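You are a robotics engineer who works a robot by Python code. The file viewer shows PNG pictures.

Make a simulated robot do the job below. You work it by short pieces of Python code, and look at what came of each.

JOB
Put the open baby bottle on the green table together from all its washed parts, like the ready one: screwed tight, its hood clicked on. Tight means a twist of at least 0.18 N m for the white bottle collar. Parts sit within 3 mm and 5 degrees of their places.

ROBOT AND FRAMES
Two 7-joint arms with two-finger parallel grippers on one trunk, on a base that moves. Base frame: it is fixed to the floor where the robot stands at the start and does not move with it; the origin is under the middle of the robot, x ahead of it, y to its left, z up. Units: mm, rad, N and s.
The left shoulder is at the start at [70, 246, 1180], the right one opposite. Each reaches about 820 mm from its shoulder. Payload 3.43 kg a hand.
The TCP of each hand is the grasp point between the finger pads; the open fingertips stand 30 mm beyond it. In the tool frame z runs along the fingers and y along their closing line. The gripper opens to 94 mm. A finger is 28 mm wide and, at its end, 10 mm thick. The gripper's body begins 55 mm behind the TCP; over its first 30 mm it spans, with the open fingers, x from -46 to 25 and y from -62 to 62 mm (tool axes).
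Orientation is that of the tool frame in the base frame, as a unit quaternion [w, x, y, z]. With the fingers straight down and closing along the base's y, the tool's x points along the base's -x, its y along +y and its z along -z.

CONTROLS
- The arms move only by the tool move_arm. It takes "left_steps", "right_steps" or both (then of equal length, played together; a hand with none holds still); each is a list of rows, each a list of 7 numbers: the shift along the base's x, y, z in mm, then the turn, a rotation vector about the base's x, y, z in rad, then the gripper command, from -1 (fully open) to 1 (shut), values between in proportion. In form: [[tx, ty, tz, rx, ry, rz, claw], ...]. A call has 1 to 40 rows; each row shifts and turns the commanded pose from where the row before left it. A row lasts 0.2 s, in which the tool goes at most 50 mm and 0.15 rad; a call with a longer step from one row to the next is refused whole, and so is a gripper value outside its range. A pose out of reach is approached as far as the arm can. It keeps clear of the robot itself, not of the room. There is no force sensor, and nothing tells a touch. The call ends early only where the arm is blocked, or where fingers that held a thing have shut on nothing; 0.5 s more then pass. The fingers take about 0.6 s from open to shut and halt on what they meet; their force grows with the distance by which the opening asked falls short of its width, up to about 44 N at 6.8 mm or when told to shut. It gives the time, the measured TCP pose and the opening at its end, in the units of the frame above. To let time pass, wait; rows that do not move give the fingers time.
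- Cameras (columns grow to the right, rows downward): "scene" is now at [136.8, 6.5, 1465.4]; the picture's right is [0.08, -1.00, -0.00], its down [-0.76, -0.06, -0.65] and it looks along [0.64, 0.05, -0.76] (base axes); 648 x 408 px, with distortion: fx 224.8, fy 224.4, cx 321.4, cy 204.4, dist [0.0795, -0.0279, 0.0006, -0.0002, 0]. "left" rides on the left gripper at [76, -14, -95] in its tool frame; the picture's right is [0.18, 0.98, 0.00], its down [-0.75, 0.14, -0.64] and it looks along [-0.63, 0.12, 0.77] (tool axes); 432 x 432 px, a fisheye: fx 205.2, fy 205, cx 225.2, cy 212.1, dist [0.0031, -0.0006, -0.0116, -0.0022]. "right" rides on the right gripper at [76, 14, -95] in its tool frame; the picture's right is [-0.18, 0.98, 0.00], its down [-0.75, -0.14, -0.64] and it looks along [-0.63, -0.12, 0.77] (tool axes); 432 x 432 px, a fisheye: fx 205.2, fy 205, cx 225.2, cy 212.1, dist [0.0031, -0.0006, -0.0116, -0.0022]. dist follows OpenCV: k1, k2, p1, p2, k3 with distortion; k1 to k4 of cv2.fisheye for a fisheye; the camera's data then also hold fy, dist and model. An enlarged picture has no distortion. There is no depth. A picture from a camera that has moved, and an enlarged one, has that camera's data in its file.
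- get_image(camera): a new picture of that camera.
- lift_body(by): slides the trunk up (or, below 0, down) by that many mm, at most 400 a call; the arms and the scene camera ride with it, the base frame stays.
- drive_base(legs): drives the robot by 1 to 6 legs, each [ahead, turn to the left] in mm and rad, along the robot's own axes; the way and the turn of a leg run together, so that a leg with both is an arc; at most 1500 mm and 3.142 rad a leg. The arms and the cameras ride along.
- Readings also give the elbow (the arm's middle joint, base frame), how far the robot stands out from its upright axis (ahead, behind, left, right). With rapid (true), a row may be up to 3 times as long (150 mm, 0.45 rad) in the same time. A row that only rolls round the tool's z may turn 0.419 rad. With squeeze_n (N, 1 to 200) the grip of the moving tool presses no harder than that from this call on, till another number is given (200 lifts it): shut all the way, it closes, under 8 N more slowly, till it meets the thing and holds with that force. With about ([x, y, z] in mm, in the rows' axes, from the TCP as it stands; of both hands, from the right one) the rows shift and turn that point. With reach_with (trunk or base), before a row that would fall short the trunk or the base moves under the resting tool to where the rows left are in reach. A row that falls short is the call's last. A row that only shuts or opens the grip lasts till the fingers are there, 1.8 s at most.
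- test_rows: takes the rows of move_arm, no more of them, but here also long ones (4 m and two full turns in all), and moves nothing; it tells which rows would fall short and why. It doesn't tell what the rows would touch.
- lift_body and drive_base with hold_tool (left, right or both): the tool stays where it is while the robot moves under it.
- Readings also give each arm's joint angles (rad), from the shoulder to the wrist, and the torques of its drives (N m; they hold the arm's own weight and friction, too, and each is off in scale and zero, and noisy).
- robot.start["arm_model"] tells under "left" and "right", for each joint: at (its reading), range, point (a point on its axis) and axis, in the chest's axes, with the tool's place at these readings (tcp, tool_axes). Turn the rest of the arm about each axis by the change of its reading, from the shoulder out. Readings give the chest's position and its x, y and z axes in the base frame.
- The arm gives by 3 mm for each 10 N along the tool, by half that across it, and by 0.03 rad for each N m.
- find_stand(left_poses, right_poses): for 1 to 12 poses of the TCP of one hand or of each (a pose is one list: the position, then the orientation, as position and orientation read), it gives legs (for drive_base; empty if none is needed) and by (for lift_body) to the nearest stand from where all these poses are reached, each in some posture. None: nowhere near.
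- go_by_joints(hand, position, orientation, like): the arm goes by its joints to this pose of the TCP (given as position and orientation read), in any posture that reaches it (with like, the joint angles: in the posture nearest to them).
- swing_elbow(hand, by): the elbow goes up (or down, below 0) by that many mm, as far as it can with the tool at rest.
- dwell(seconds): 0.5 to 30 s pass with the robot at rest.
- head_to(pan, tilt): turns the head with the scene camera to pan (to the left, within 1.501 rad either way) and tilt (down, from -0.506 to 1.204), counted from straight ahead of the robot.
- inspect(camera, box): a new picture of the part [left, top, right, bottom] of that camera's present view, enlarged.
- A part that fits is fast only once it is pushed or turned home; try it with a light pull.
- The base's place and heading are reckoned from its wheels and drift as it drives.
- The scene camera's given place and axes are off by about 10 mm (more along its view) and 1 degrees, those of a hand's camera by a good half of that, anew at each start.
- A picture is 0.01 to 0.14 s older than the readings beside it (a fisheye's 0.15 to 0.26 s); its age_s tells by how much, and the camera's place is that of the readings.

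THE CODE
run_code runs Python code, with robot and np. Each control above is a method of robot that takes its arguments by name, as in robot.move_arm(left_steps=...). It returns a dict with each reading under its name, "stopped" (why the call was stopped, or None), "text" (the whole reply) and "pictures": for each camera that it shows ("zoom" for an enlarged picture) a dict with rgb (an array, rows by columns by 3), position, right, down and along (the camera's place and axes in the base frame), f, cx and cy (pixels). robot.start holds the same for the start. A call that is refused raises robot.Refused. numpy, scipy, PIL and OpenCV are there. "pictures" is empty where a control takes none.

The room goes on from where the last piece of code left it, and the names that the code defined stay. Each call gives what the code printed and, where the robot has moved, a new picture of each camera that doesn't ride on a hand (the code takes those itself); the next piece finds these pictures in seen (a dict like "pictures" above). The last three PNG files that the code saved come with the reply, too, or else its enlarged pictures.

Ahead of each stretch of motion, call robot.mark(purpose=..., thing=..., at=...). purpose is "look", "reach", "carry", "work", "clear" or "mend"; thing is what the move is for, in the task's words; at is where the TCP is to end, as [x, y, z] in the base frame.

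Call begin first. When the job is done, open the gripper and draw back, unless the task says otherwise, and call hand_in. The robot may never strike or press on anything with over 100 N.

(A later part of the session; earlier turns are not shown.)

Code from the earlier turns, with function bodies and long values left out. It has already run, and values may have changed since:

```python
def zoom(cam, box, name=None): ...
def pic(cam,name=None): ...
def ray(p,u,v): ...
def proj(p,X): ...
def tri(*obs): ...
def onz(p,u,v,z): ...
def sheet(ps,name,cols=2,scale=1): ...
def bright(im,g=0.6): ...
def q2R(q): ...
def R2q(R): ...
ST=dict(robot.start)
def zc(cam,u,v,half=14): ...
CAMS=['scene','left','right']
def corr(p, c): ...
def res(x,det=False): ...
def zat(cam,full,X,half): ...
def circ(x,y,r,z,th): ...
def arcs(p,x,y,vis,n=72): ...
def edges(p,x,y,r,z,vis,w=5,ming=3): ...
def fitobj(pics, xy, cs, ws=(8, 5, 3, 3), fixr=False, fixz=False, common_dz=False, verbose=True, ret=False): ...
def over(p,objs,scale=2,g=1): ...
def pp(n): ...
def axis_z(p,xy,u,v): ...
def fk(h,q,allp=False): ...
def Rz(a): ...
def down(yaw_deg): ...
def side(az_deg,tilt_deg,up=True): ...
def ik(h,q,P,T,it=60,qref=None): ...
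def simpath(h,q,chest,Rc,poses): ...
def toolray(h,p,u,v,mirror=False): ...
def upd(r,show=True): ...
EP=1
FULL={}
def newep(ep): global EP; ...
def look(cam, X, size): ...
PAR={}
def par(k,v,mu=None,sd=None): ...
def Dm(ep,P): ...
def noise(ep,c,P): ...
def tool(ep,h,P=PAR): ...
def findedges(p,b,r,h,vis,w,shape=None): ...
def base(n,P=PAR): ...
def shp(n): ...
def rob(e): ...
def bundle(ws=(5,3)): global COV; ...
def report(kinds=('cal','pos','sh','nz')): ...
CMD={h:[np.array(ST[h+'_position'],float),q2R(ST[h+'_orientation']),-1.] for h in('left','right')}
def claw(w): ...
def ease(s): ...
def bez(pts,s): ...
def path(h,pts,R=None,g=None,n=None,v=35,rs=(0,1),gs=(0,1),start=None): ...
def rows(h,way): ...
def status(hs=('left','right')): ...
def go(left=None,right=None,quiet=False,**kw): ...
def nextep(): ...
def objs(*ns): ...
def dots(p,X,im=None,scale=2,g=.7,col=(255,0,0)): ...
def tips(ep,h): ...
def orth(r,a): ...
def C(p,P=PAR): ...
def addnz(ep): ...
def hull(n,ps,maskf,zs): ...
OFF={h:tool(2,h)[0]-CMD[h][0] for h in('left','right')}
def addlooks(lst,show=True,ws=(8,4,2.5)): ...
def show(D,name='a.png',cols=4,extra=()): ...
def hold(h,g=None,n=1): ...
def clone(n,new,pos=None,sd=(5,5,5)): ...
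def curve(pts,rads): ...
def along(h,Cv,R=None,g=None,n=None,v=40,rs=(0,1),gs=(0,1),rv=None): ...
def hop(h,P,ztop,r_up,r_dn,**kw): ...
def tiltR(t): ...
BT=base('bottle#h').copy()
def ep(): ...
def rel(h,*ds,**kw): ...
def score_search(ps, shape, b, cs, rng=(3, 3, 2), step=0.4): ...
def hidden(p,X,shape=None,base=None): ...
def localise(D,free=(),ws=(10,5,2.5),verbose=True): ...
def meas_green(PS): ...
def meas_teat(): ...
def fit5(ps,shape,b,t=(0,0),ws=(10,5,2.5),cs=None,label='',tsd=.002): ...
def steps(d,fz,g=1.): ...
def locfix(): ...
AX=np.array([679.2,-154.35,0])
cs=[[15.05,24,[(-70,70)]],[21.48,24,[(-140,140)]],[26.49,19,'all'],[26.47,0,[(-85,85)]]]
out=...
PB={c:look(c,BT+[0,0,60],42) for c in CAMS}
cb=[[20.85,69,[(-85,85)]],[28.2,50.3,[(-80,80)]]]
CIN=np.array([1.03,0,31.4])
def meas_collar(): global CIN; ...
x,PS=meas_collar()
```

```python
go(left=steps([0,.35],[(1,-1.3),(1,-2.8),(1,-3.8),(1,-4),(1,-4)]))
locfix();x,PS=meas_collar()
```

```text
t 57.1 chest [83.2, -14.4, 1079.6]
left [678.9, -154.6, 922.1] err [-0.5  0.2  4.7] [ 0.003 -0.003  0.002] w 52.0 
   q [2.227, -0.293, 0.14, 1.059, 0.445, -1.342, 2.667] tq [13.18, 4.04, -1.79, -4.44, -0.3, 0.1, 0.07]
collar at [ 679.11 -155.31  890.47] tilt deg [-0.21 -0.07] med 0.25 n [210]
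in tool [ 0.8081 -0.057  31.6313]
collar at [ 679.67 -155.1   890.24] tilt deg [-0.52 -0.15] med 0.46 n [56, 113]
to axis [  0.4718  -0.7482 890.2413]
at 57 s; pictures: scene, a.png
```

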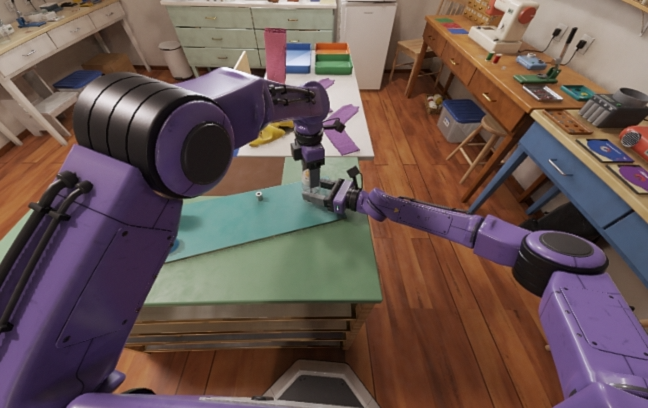

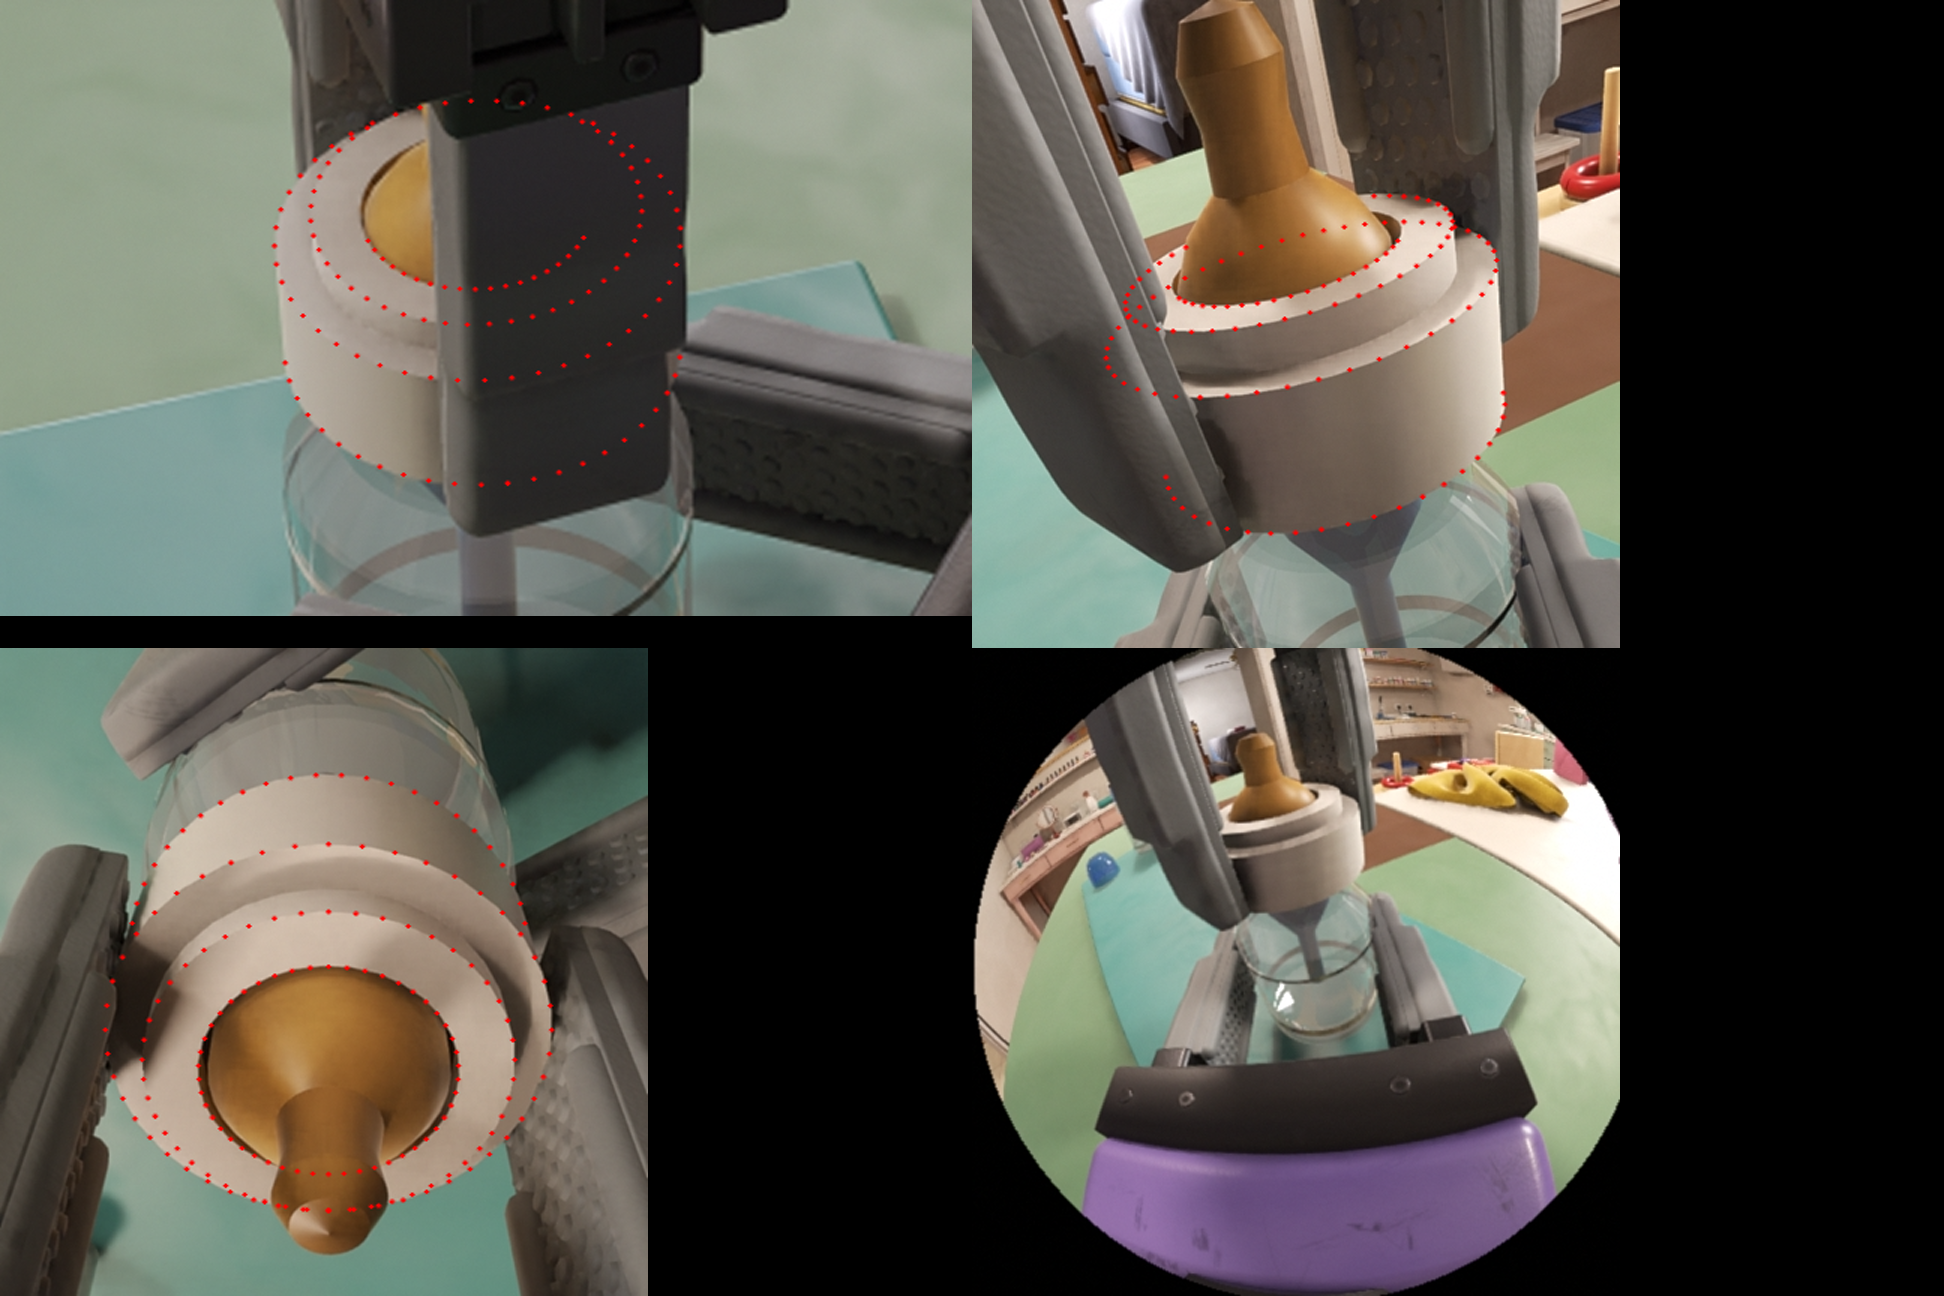

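```python
def turn(angs,dz=0,g=1.,ecc=True,dxy=(0,0)):
    P0,R0,_=CMD['left'];e=np.r_[CIN[:2],0]*ecc;c=P0+R0@e;tot=sum(angs);out=[]
    for a in np.cumsum(angs):
        R=R0@Rz(a);out.append([c-R@e+np.r_[dxy,dz]*a/tot,R,g])
    return out
def yaw(): 
    R=q2R(ST['left_orientation']);return np.degrees(np.arctan2(-R[1,0],-R[0,0]))
robot.mark(purpose='work',thing='white bottle collar',at=(AX+[0,0,916.5]).tolist())
w=turn([.12,.25,.3,.3,.22,.12]);go(left=w+[w[-1]]);status(['right']);print(yaw())
OFF['left']=np.array([-.5,.3,3.5])
locfix();x,PS=meas_collar()
```

```text
t 59.3 chest [83.6, -14.3, 1080.0]
left [679.5, -155.1, 921.9] err [-0.8  0.1  4.5] [-0.006 -0.001  0.002] w 52.2 
   q [2.185, -0.133, 0.384, 1.065, 0.122, -1.351, 1.513] tq [14.42, 1.83, 1.0, -4.42, 0.06, 0.05, 0.04]
right [667.6, -169.2, 853.0] err [-0.3 -1.6 -1.4] [ 0.001 -0.003 -0.003] w 54.5 
   q [1.293, 0.492, 1.384, 1.365, 0.55, -0.405, 0.967] tq [17.72, -0.85, 6.42, 2.33, 0.31, -1.01, 0.01]
20.03569236851048
collar at [ 679.14 -155.45  889.33] tilt deg [-0.27 -0.09] med 0.26 n [195]
in tool [ 0.7306 -0.0842 31.5797]
collar at [ 678.56 -155.06  890.07] tilt deg [-0.31  0.2 ] med 0.46 n [122, 69]
to axis [ -0.6374  -0.7076 890.0706]
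at 59 s; pictures: scene, a.png
```

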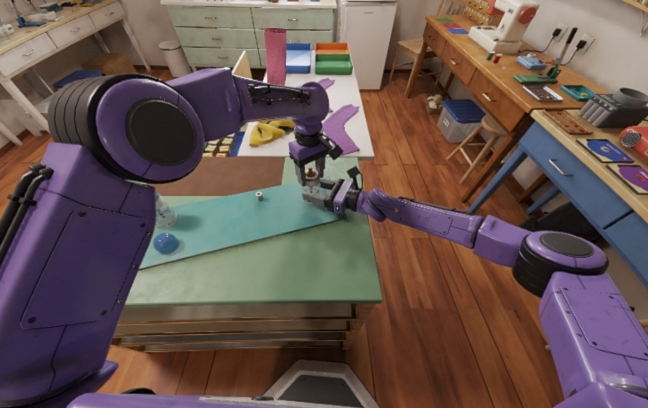

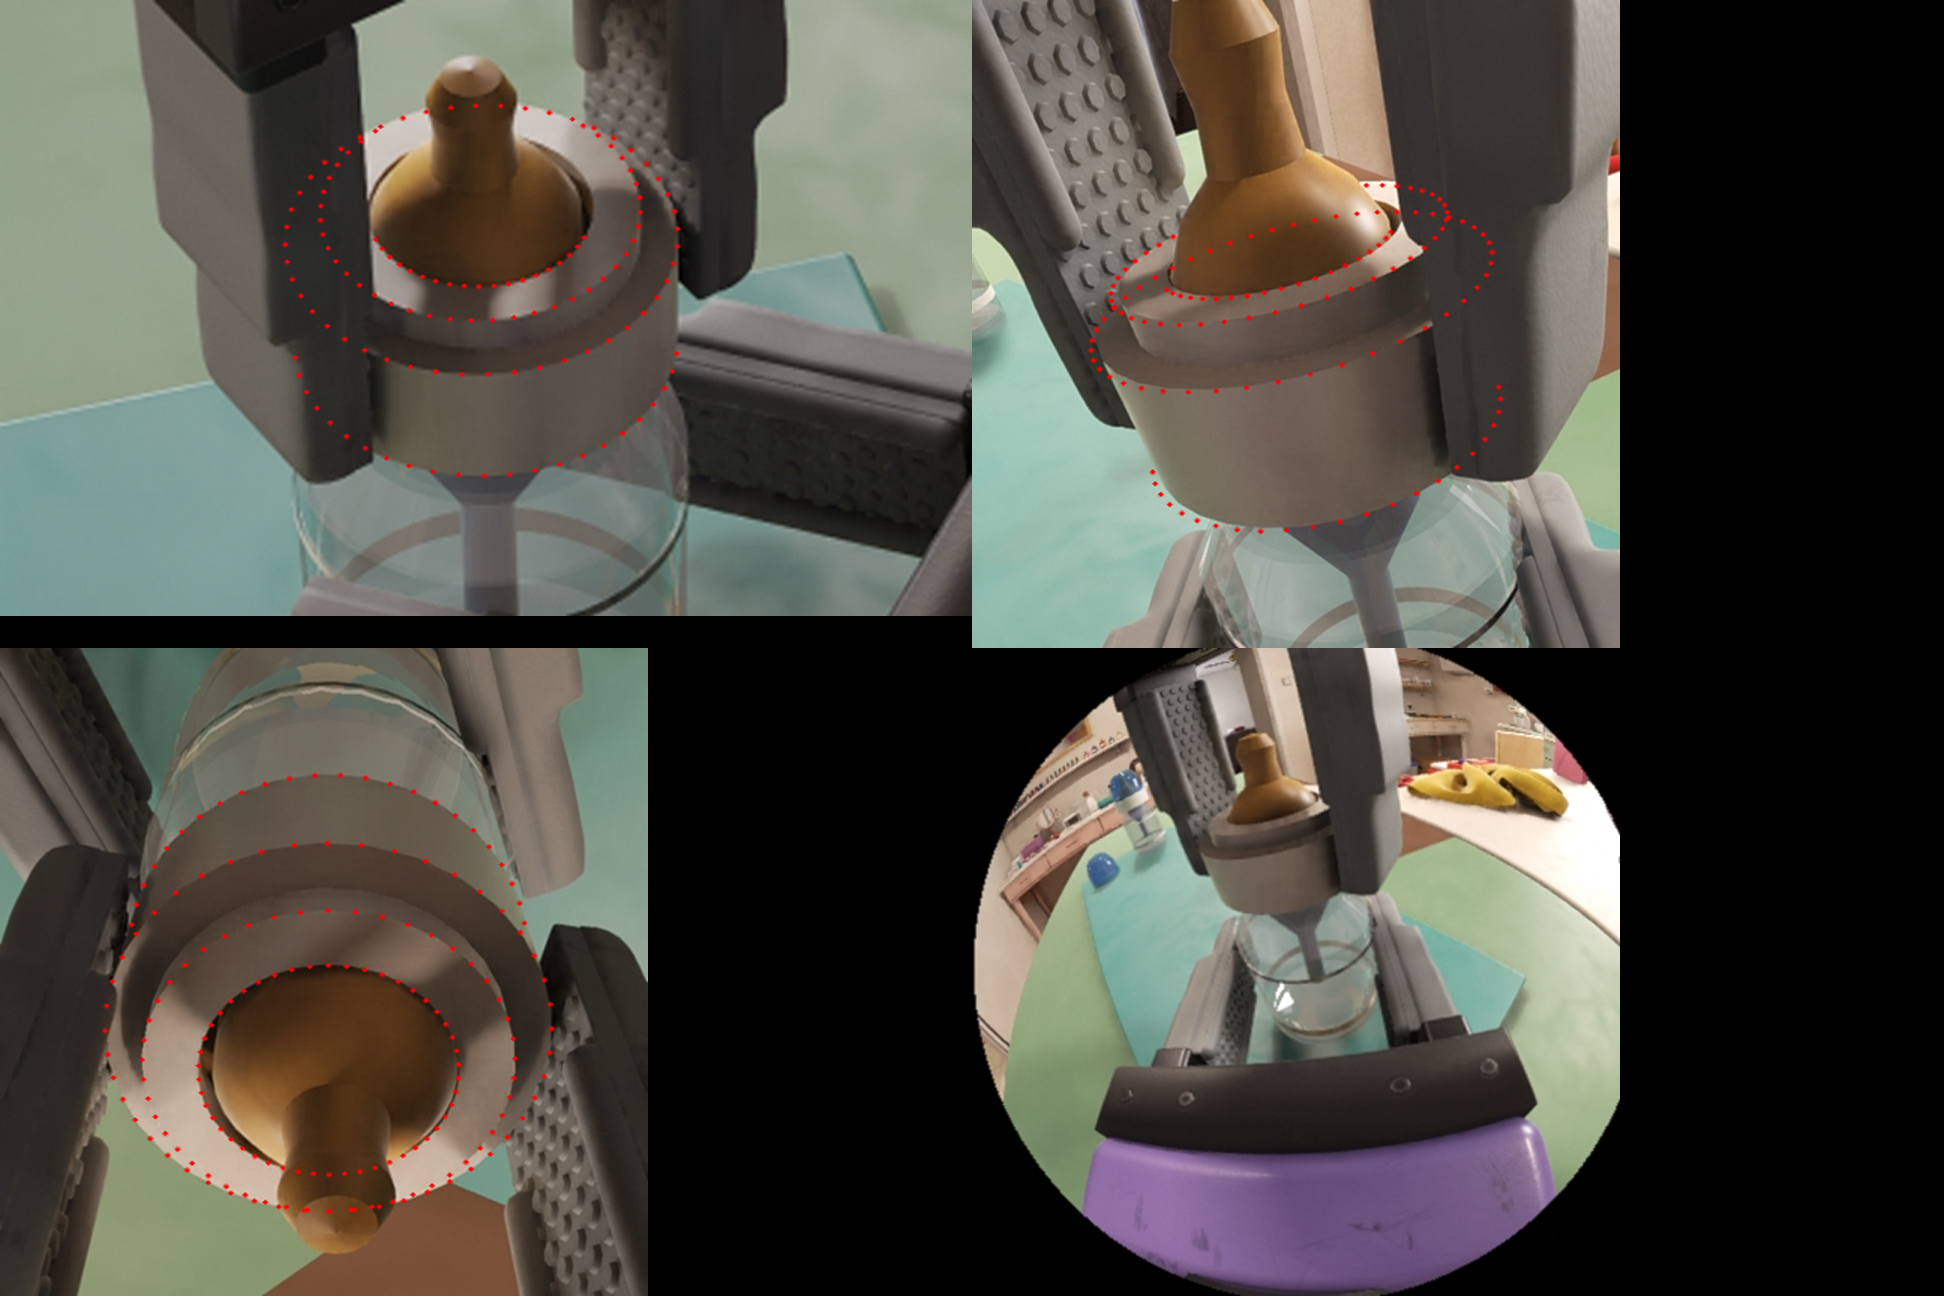

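```python
w=turn([.15,.3,.36,.36,.36,.36,.3,.2,.1]);go(left=w+[w[-1]]);status(['right']);print(yaw())
locfix();x,PS=meas_collar()
```

```text
t 61.4 chest [83.2, -14.2, 1080.0]
left [680.0, -155.5, 920.7] err [0.7 0.7 3.3] [0.003 0.004 0.004] w 52.2 
   q [1.99, 0.11, 0.885, 1.045, -0.41, -1.555, -0.653] tq [15.6, 1.36, 5.33, -4.14, -0.12, 0.61, 0.03]
right [668.5, -169.5, 852.7] err [ 0.6 -1.9 -1.7] [ 0.007 -0.002 -0.004] w 54.5 
   q [1.292, 0.494, 1.386, 1.365, 0.552, -0.407, 0.969] tq [17.35, -2.94, 6.14, 2.65, 0.19, -1.24, -0.1]
-122.51395047482329
collar at [ 679.   -155.11  889.36] tilt deg [0.06 0.1 ] med 0.25 n [198]
in tool [ 0.7965 -0.1119 31.5485]
collar at [ 679.77 -154.98  889.48] tilt deg [ 0.13 -0.19] med 0.25 n [32, 145]
to axis [  0.573   -0.6338 889.4796]
at 61 s; pictures: scene, a.png
```

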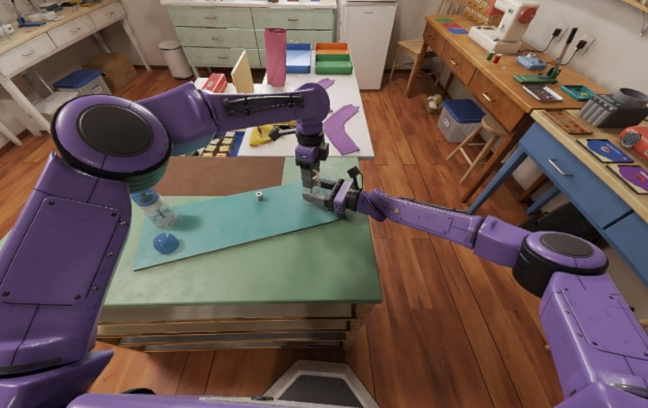

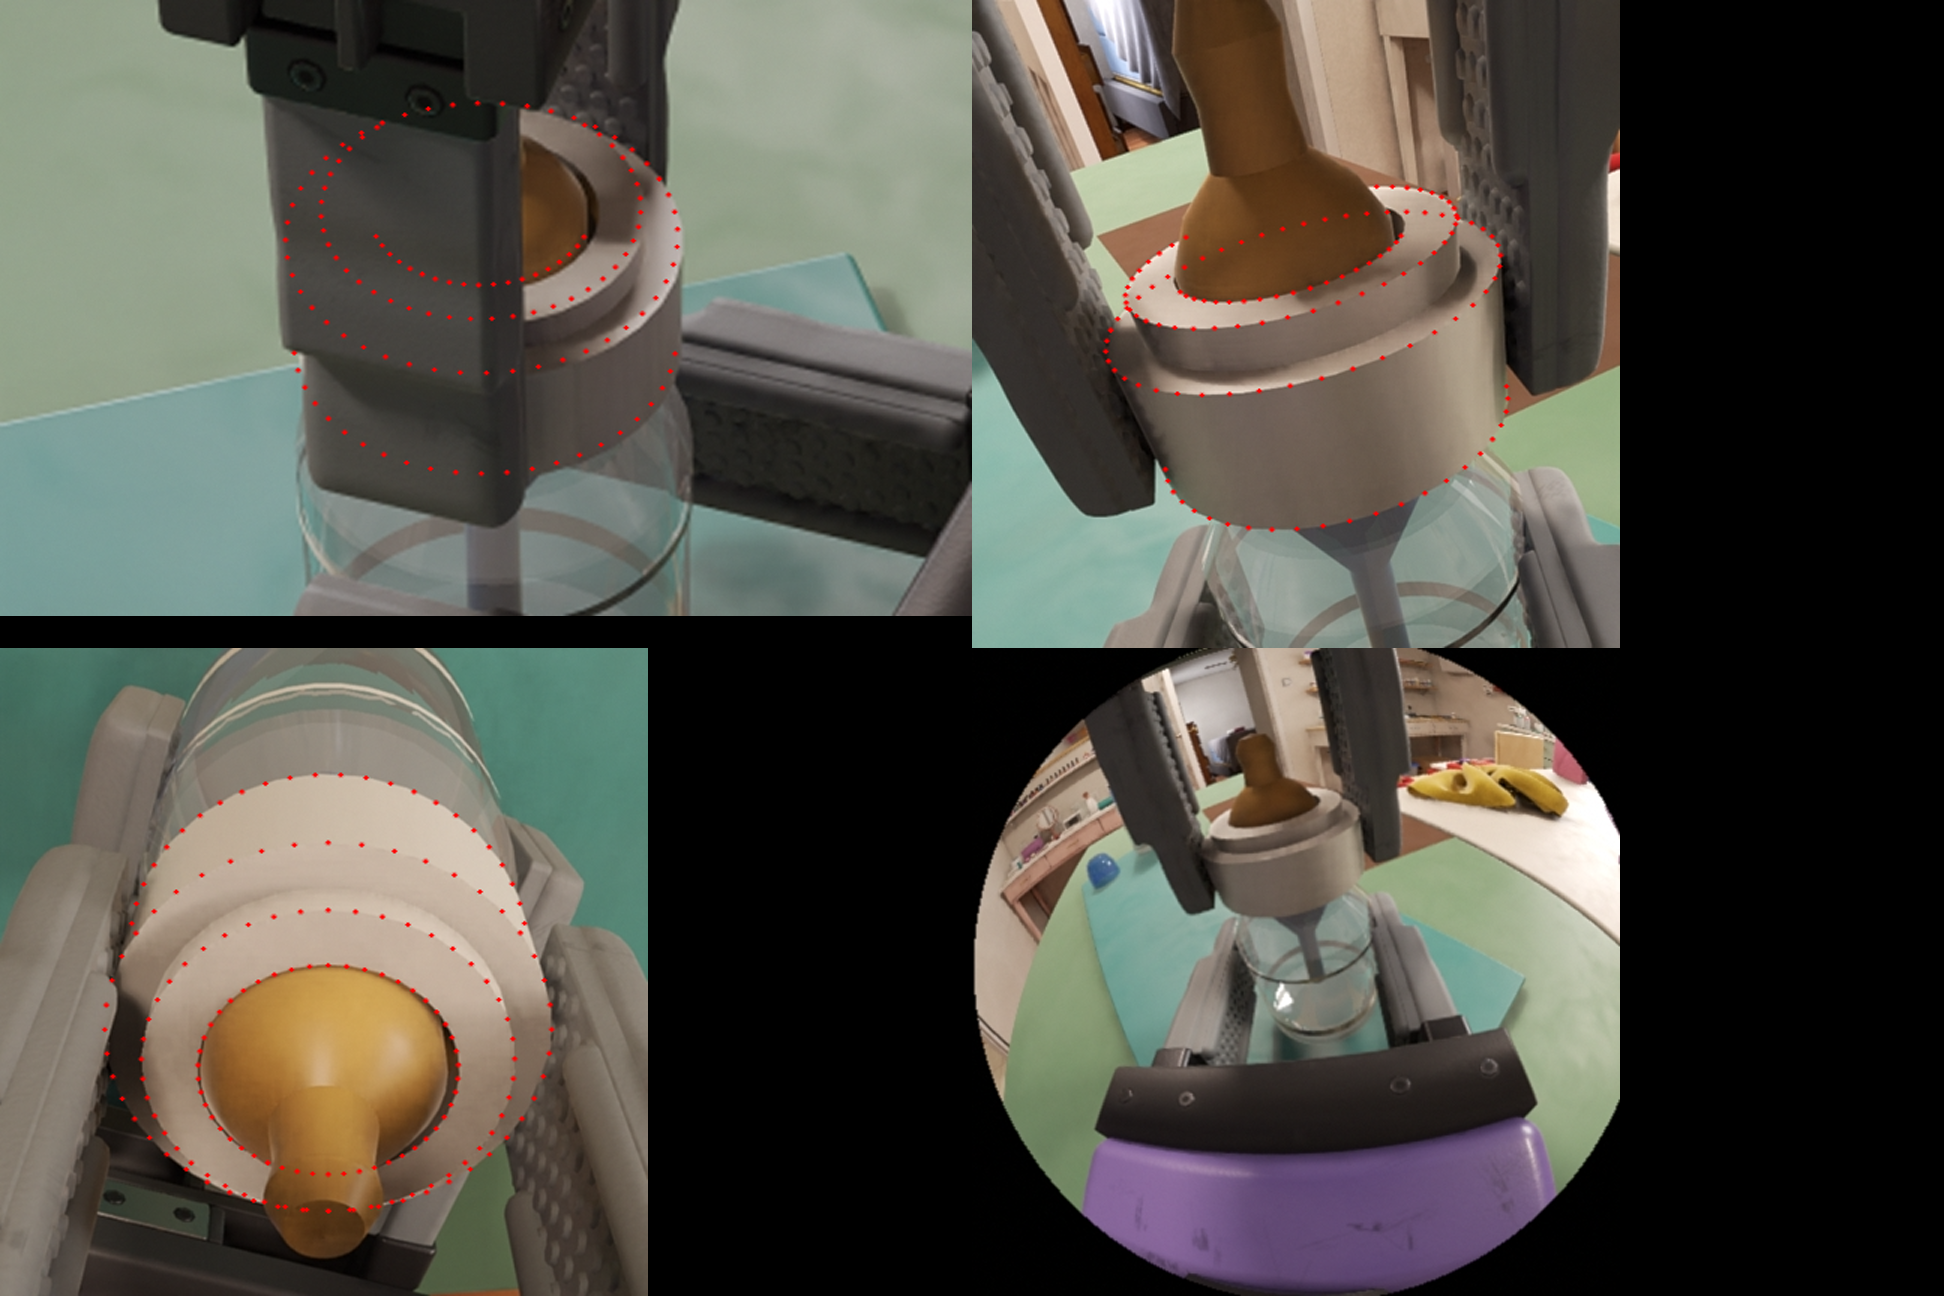

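```python
w=turn([.15,.3,.36,.36,.36,.34,.28,.17,.08],dz=-.8)
tr=robot.test_rows(left_steps=rows('left',w))['text'];print(tr)
if tr.startswith('every'):
    go(left=w+[w[-1]]);status(['right']);print(yaw())
    locfix();x,PS=meas_collar()
```

```text
every row is in reach
t 63.6 chest [83.3, -14.5, 1079.5]
left [680.0, -154.3, 918.5] err [0.6 0.4 1.9] [ 0.    -0.006  0.007] w 52.2 
   q [1.738, 0.243, 1.372, 1.068, -0.778, -1.827, -2.817] tq [15.65, 1.15, 6.39, -1.0, 0.08, -0.07, -0.03]
right [668.3, -169.2, 852.7] err [ 0.4 -1.6 -1.7] [ 0.001 -0.005 -0.004] w 54.5 
   q [1.295, 0.494, 1.384, 1.367, 0.55, -0.403, 0.967] tq [17.24, -0.63, 6.13, 2.0, 0.45, -0.88, 0.02]
100.13941036113326
collar at [ 679.28 -155.15  888.52] tilt deg [-0.05 -0.29] med 0.24 n [196]
in tool [ 0.7759 -0.0906 31.5891]
collar at [ 679.48 -155.28  887.44] tilt deg [-0.93 -0.09] med 0.5 n [69, 101]
to axis [  0.2784  -0.9316 887.4438]
at 64 s; pictures: scene, a.png
```

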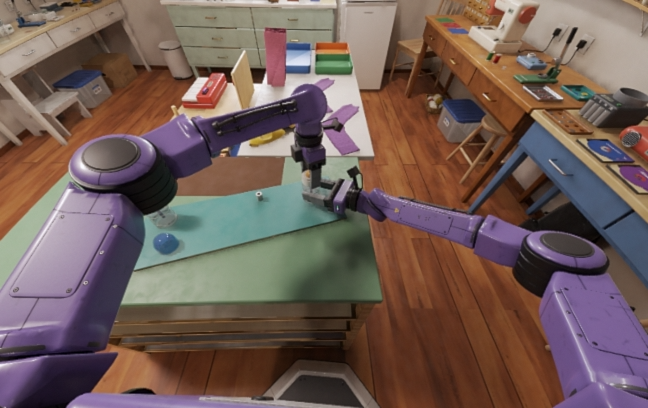

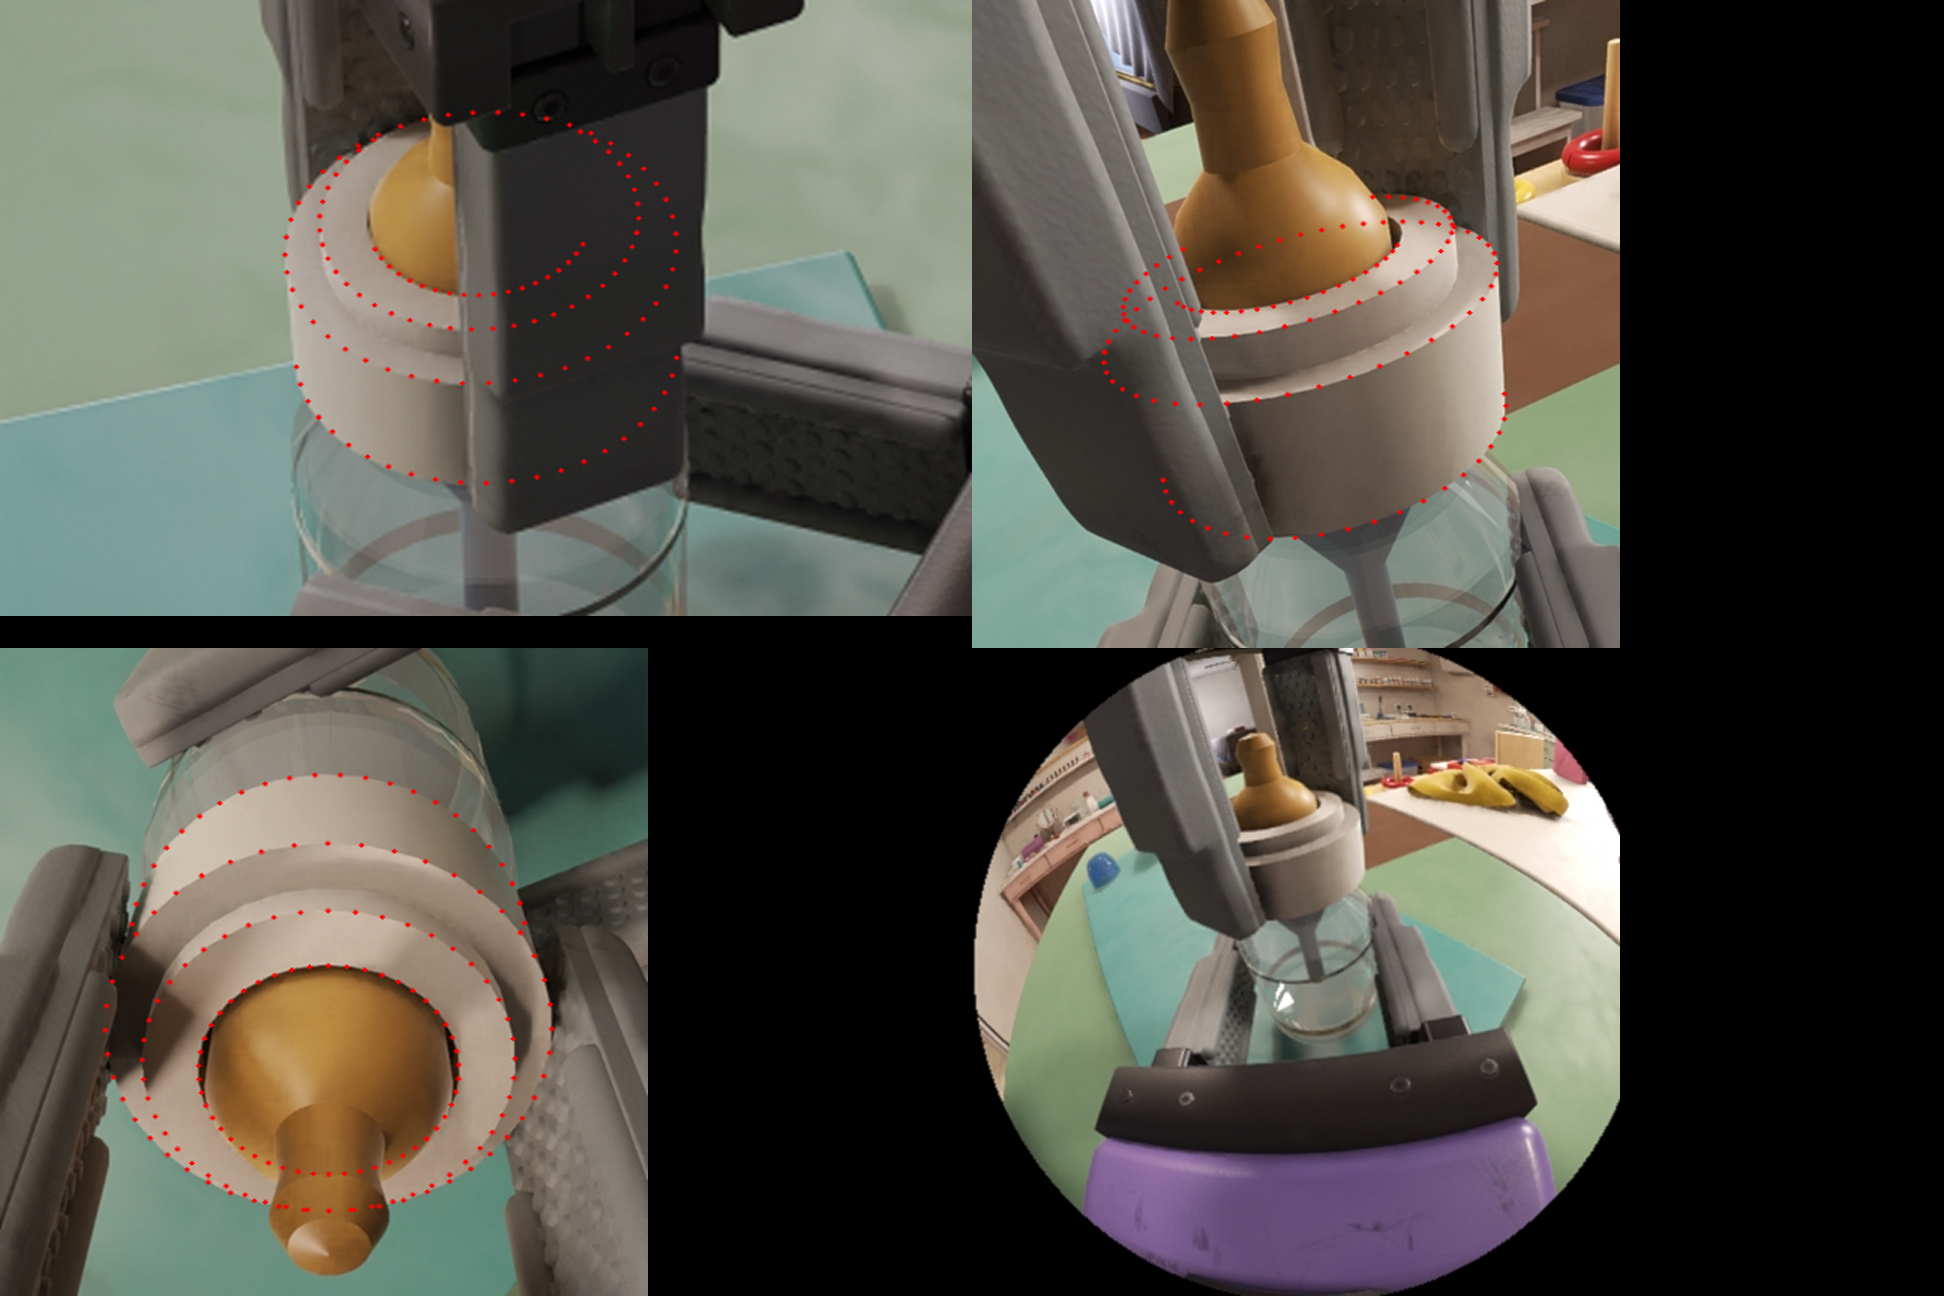

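```python
P0,R0_,_=CMD['left']
go(left=[[P0+[0,0,1.2],R0_,1.],[P0+[0,0,1.2],R0_,claw(66)]],quiet=True);print(ST['left_gripper_width'])
w=turn([-.15,-.3]+[-.4]*11+[-.33,-.2,-.1],g=claw(66),dz=.6)
go(left=w);print(yaw())
go(left=hold('left',1.),squeeze_n=16)
OFF['left']=np.array([0,.3,.7])
locfix();x,PS=meas_collar()
```

```text
66.1
t 68.0 chest [83.3, -14.6, 1079.9]
left [681.6, -154.8, 918.5] err [ 1.6 -0.   0.1] [0.002 0.001 0.002] w 66.1 
   q [2.197, -0.206, 0.278, 1.052, 0.258, -1.344, 2.035] tq [16.52, 3.53, 0.16, -6.89, 0.02, 0.0, 0.06]
53.847204491397804
t 69.8 chest [83.3, -14.7, 1079.9]
left [681.3, -155.3, 919.2] err [ 1.3 -0.5  0.8] [ 0.004  0.002 -0.   ] w 52.1 
   q [2.197, -0.204, 0.278, 1.052, 0.26, -1.347, 2.035] tq [16.72, 4.2, 0.22, -6.53, -0.08, 0.22, 0.05]
collar at [ 679.6  -155.04  888.11] tilt deg [ 0.01 -0.06] med 0.24 n [193]
in tool [ 0.7251 -0.1325 31.001 ]
collar at [ 679.47 -155.26  887.93] tilt deg [ 0.09 -0.14] med 0.47 n [76, 147]
to axis [  0.2723  -0.9146 887.9254]
at 70 s; pictures: scene, a.png
```

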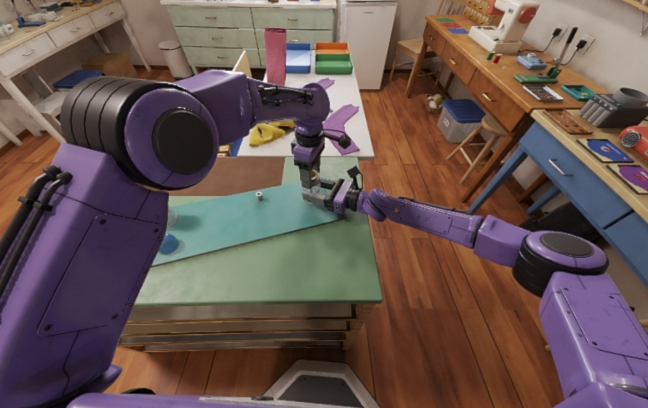

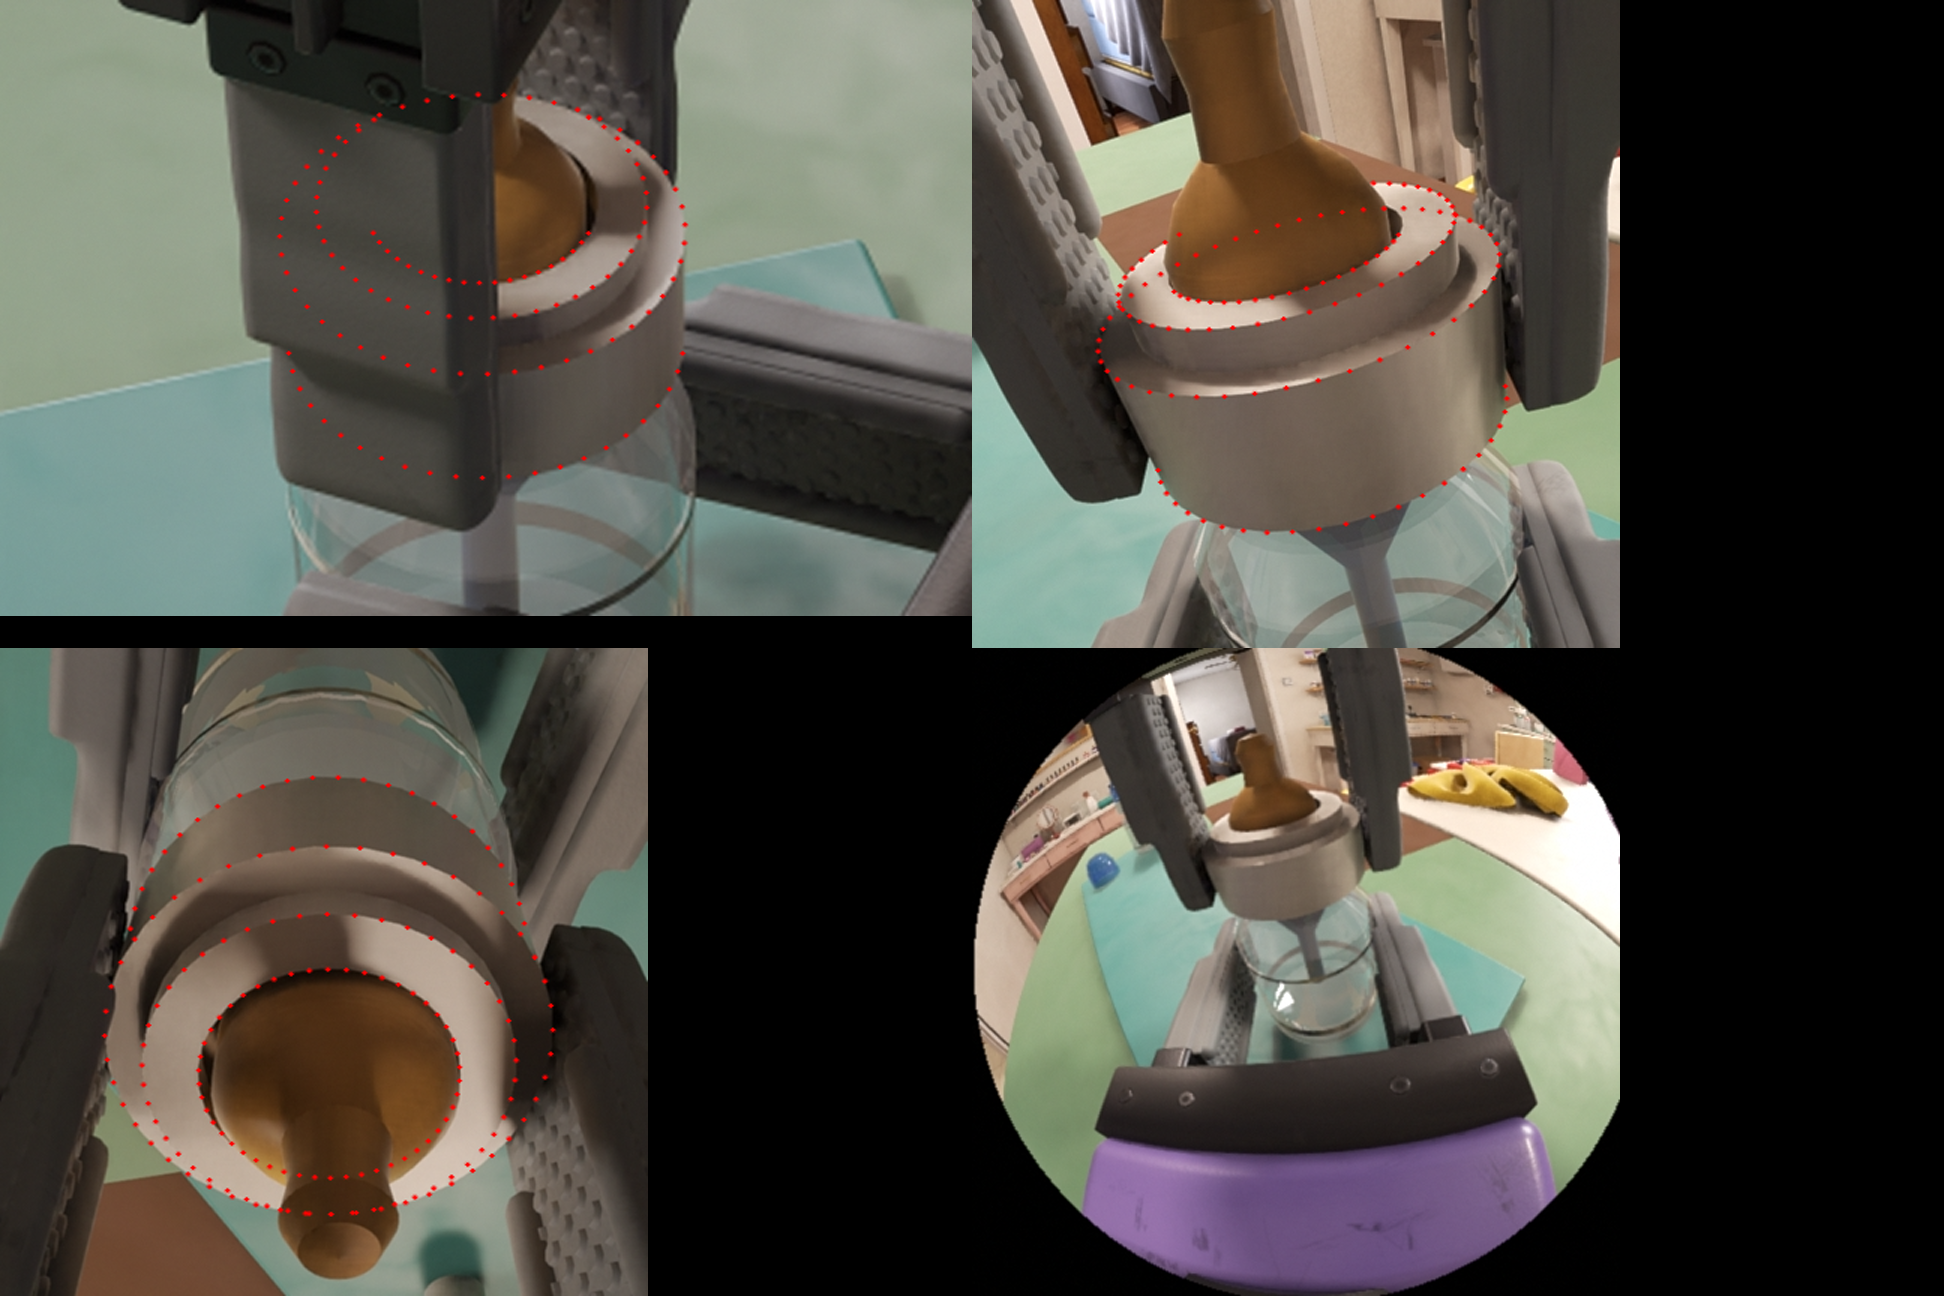

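```python
AX=np.array([679.4,-155.0,0])
w=turn([.15,.3,.38,.38,.38,.38,.38,.35,.25,.14],dz=-2.6);go(left=w+[w[-1]]);status(['right']);print(yaw())
locfix();x,PS=meas_collar()
```

```text
t 72.2 chest [83.3, -14.0, 1079.7]
left [679.4, -156.1, 917.0] err [0.  0.  1.2] [ 0.     0.    -0.004] w 52.1 
   q [1.981, 0.126, 0.904, 1.063, -0.445, -1.545, -0.66] tq [15.63, 1.97, 4.72, -3.84, -0.28, 0.12, 0.05]
right [668.4, -169.3, 852.7] err [ 0.5 -1.7 -1.7] [ 0.     0.001 -0.005] w 54.5 
   q [1.293, 0.492, 1.384, 1.365, 0.55, -0.405, 0.969] tq [17.53, -1.06, 5.71, 2.87, 0.19, -0.83, 0.0]
-123.5381963412259
collar at [ 679.69 -155.08  885.64] tilt deg [0.01 0.21] med 0.25 n [192]
in tool [ 0.8046 -0.1476 30.8692]
collar at [ 679.43 -155.33  886.38] tilt deg [ 0.   -0.15] med 0.28 n [46, 147]
to axis [  0.0307  -0.3261 886.3848]
at 72 s; pictures: scene, a.png
```

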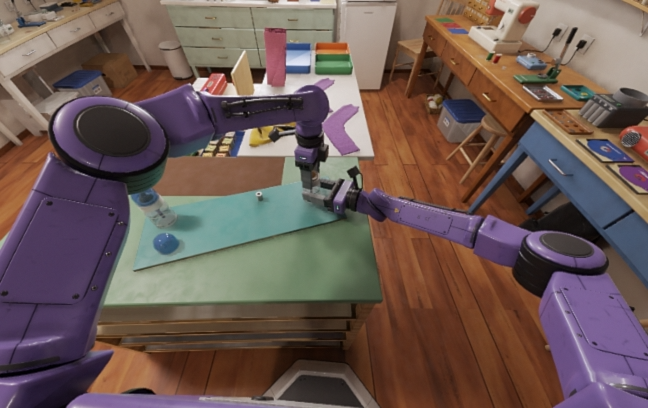

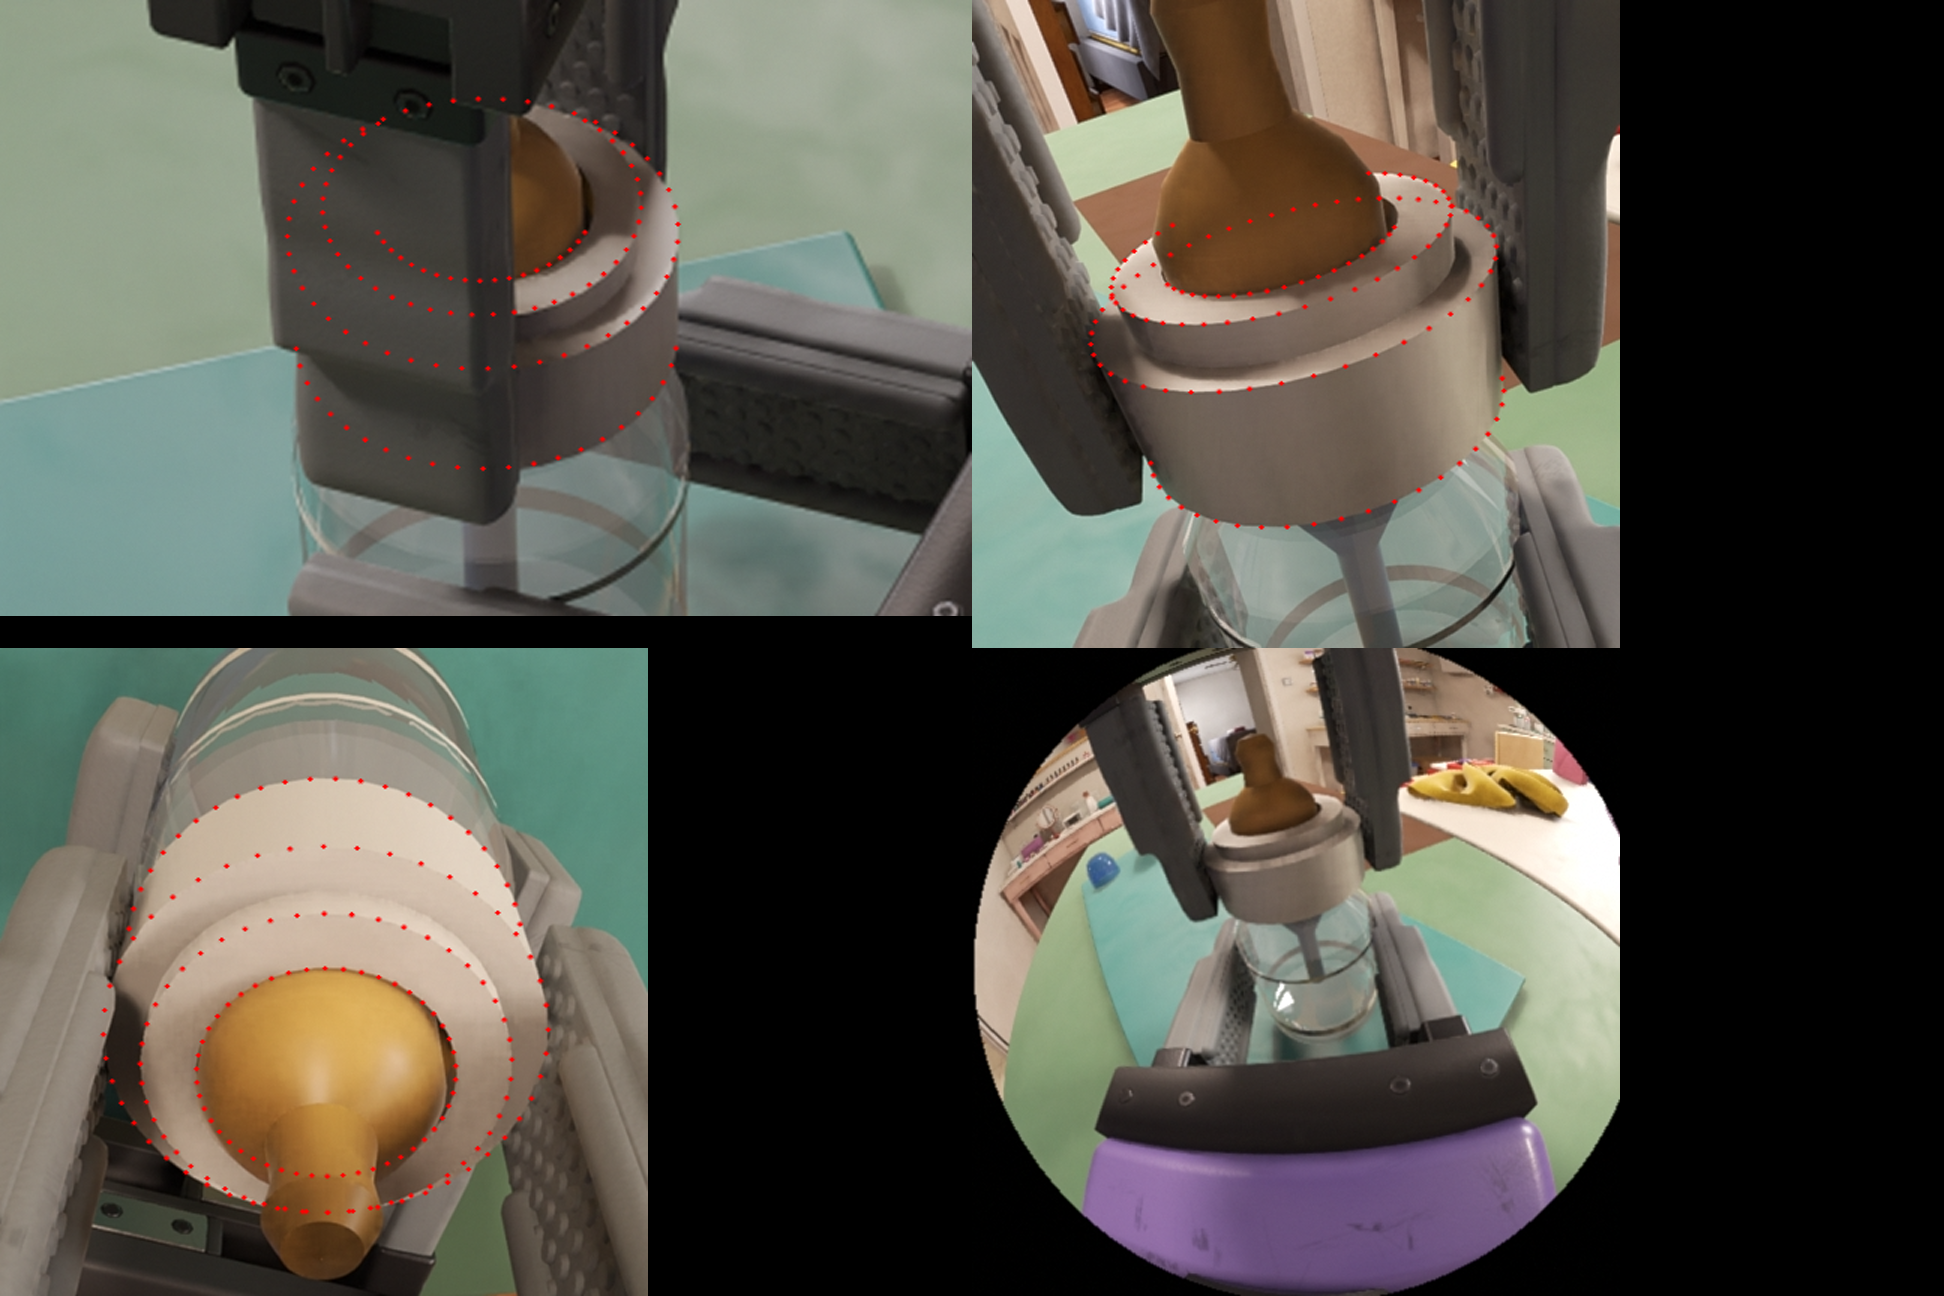

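```python
w=turn([.15,.3,.36,.36,.36,.32,.27,.18,.1],dz=-1.2)
tr=robot.test_rows(left_steps=rows('left',w))['text'];print(tr)
if tr.startswith('every'):
    go(left=w+[w[-1]]);status(['right']);print(yaw())
    locfix();x,PS=meas_collar()
```

```text
every row is in reach
t 74.4 chest [83.5, -13.9, 1079.7]
left [679.7, -153.6, 917.5] err [0.3 1.  2.9] [-0.003  0.003 -0.   ] w 52.1 
   q [1.74, 0.243, 1.356, 1.066, -0.773, -1.81, -2.845] tq [16.78, 1.25, 6.28, -1.52, -0.36, -0.3, -0.01]
right [669.1, -168.9, 853.8] err [ 1.2 -1.3 -0.6] [-0.003 -0.002 -0.   ] w 54.5 
   q [1.295, 0.492, 1.384, 1.365, 0.55, -0.403, 0.967] tq [17.27, 0.57, 5.49, 1.42, 0.34, -0.6, 0.07]
99.17069574396858
collar at [ 679.61 -155.08  884.24] tilt deg [-0.11 -0.13] med 0.25 n [185]
in tool [ 0.7123 -0.1632 31.0702]
collar at [ 680.37 -154.67  884.34] tilt deg [-0.58 -0.38] med 0.46 n [67, 99]
to axis [  0.9689   0.3321 884.3409]
at 74 s; pictures: scene, a.png
```

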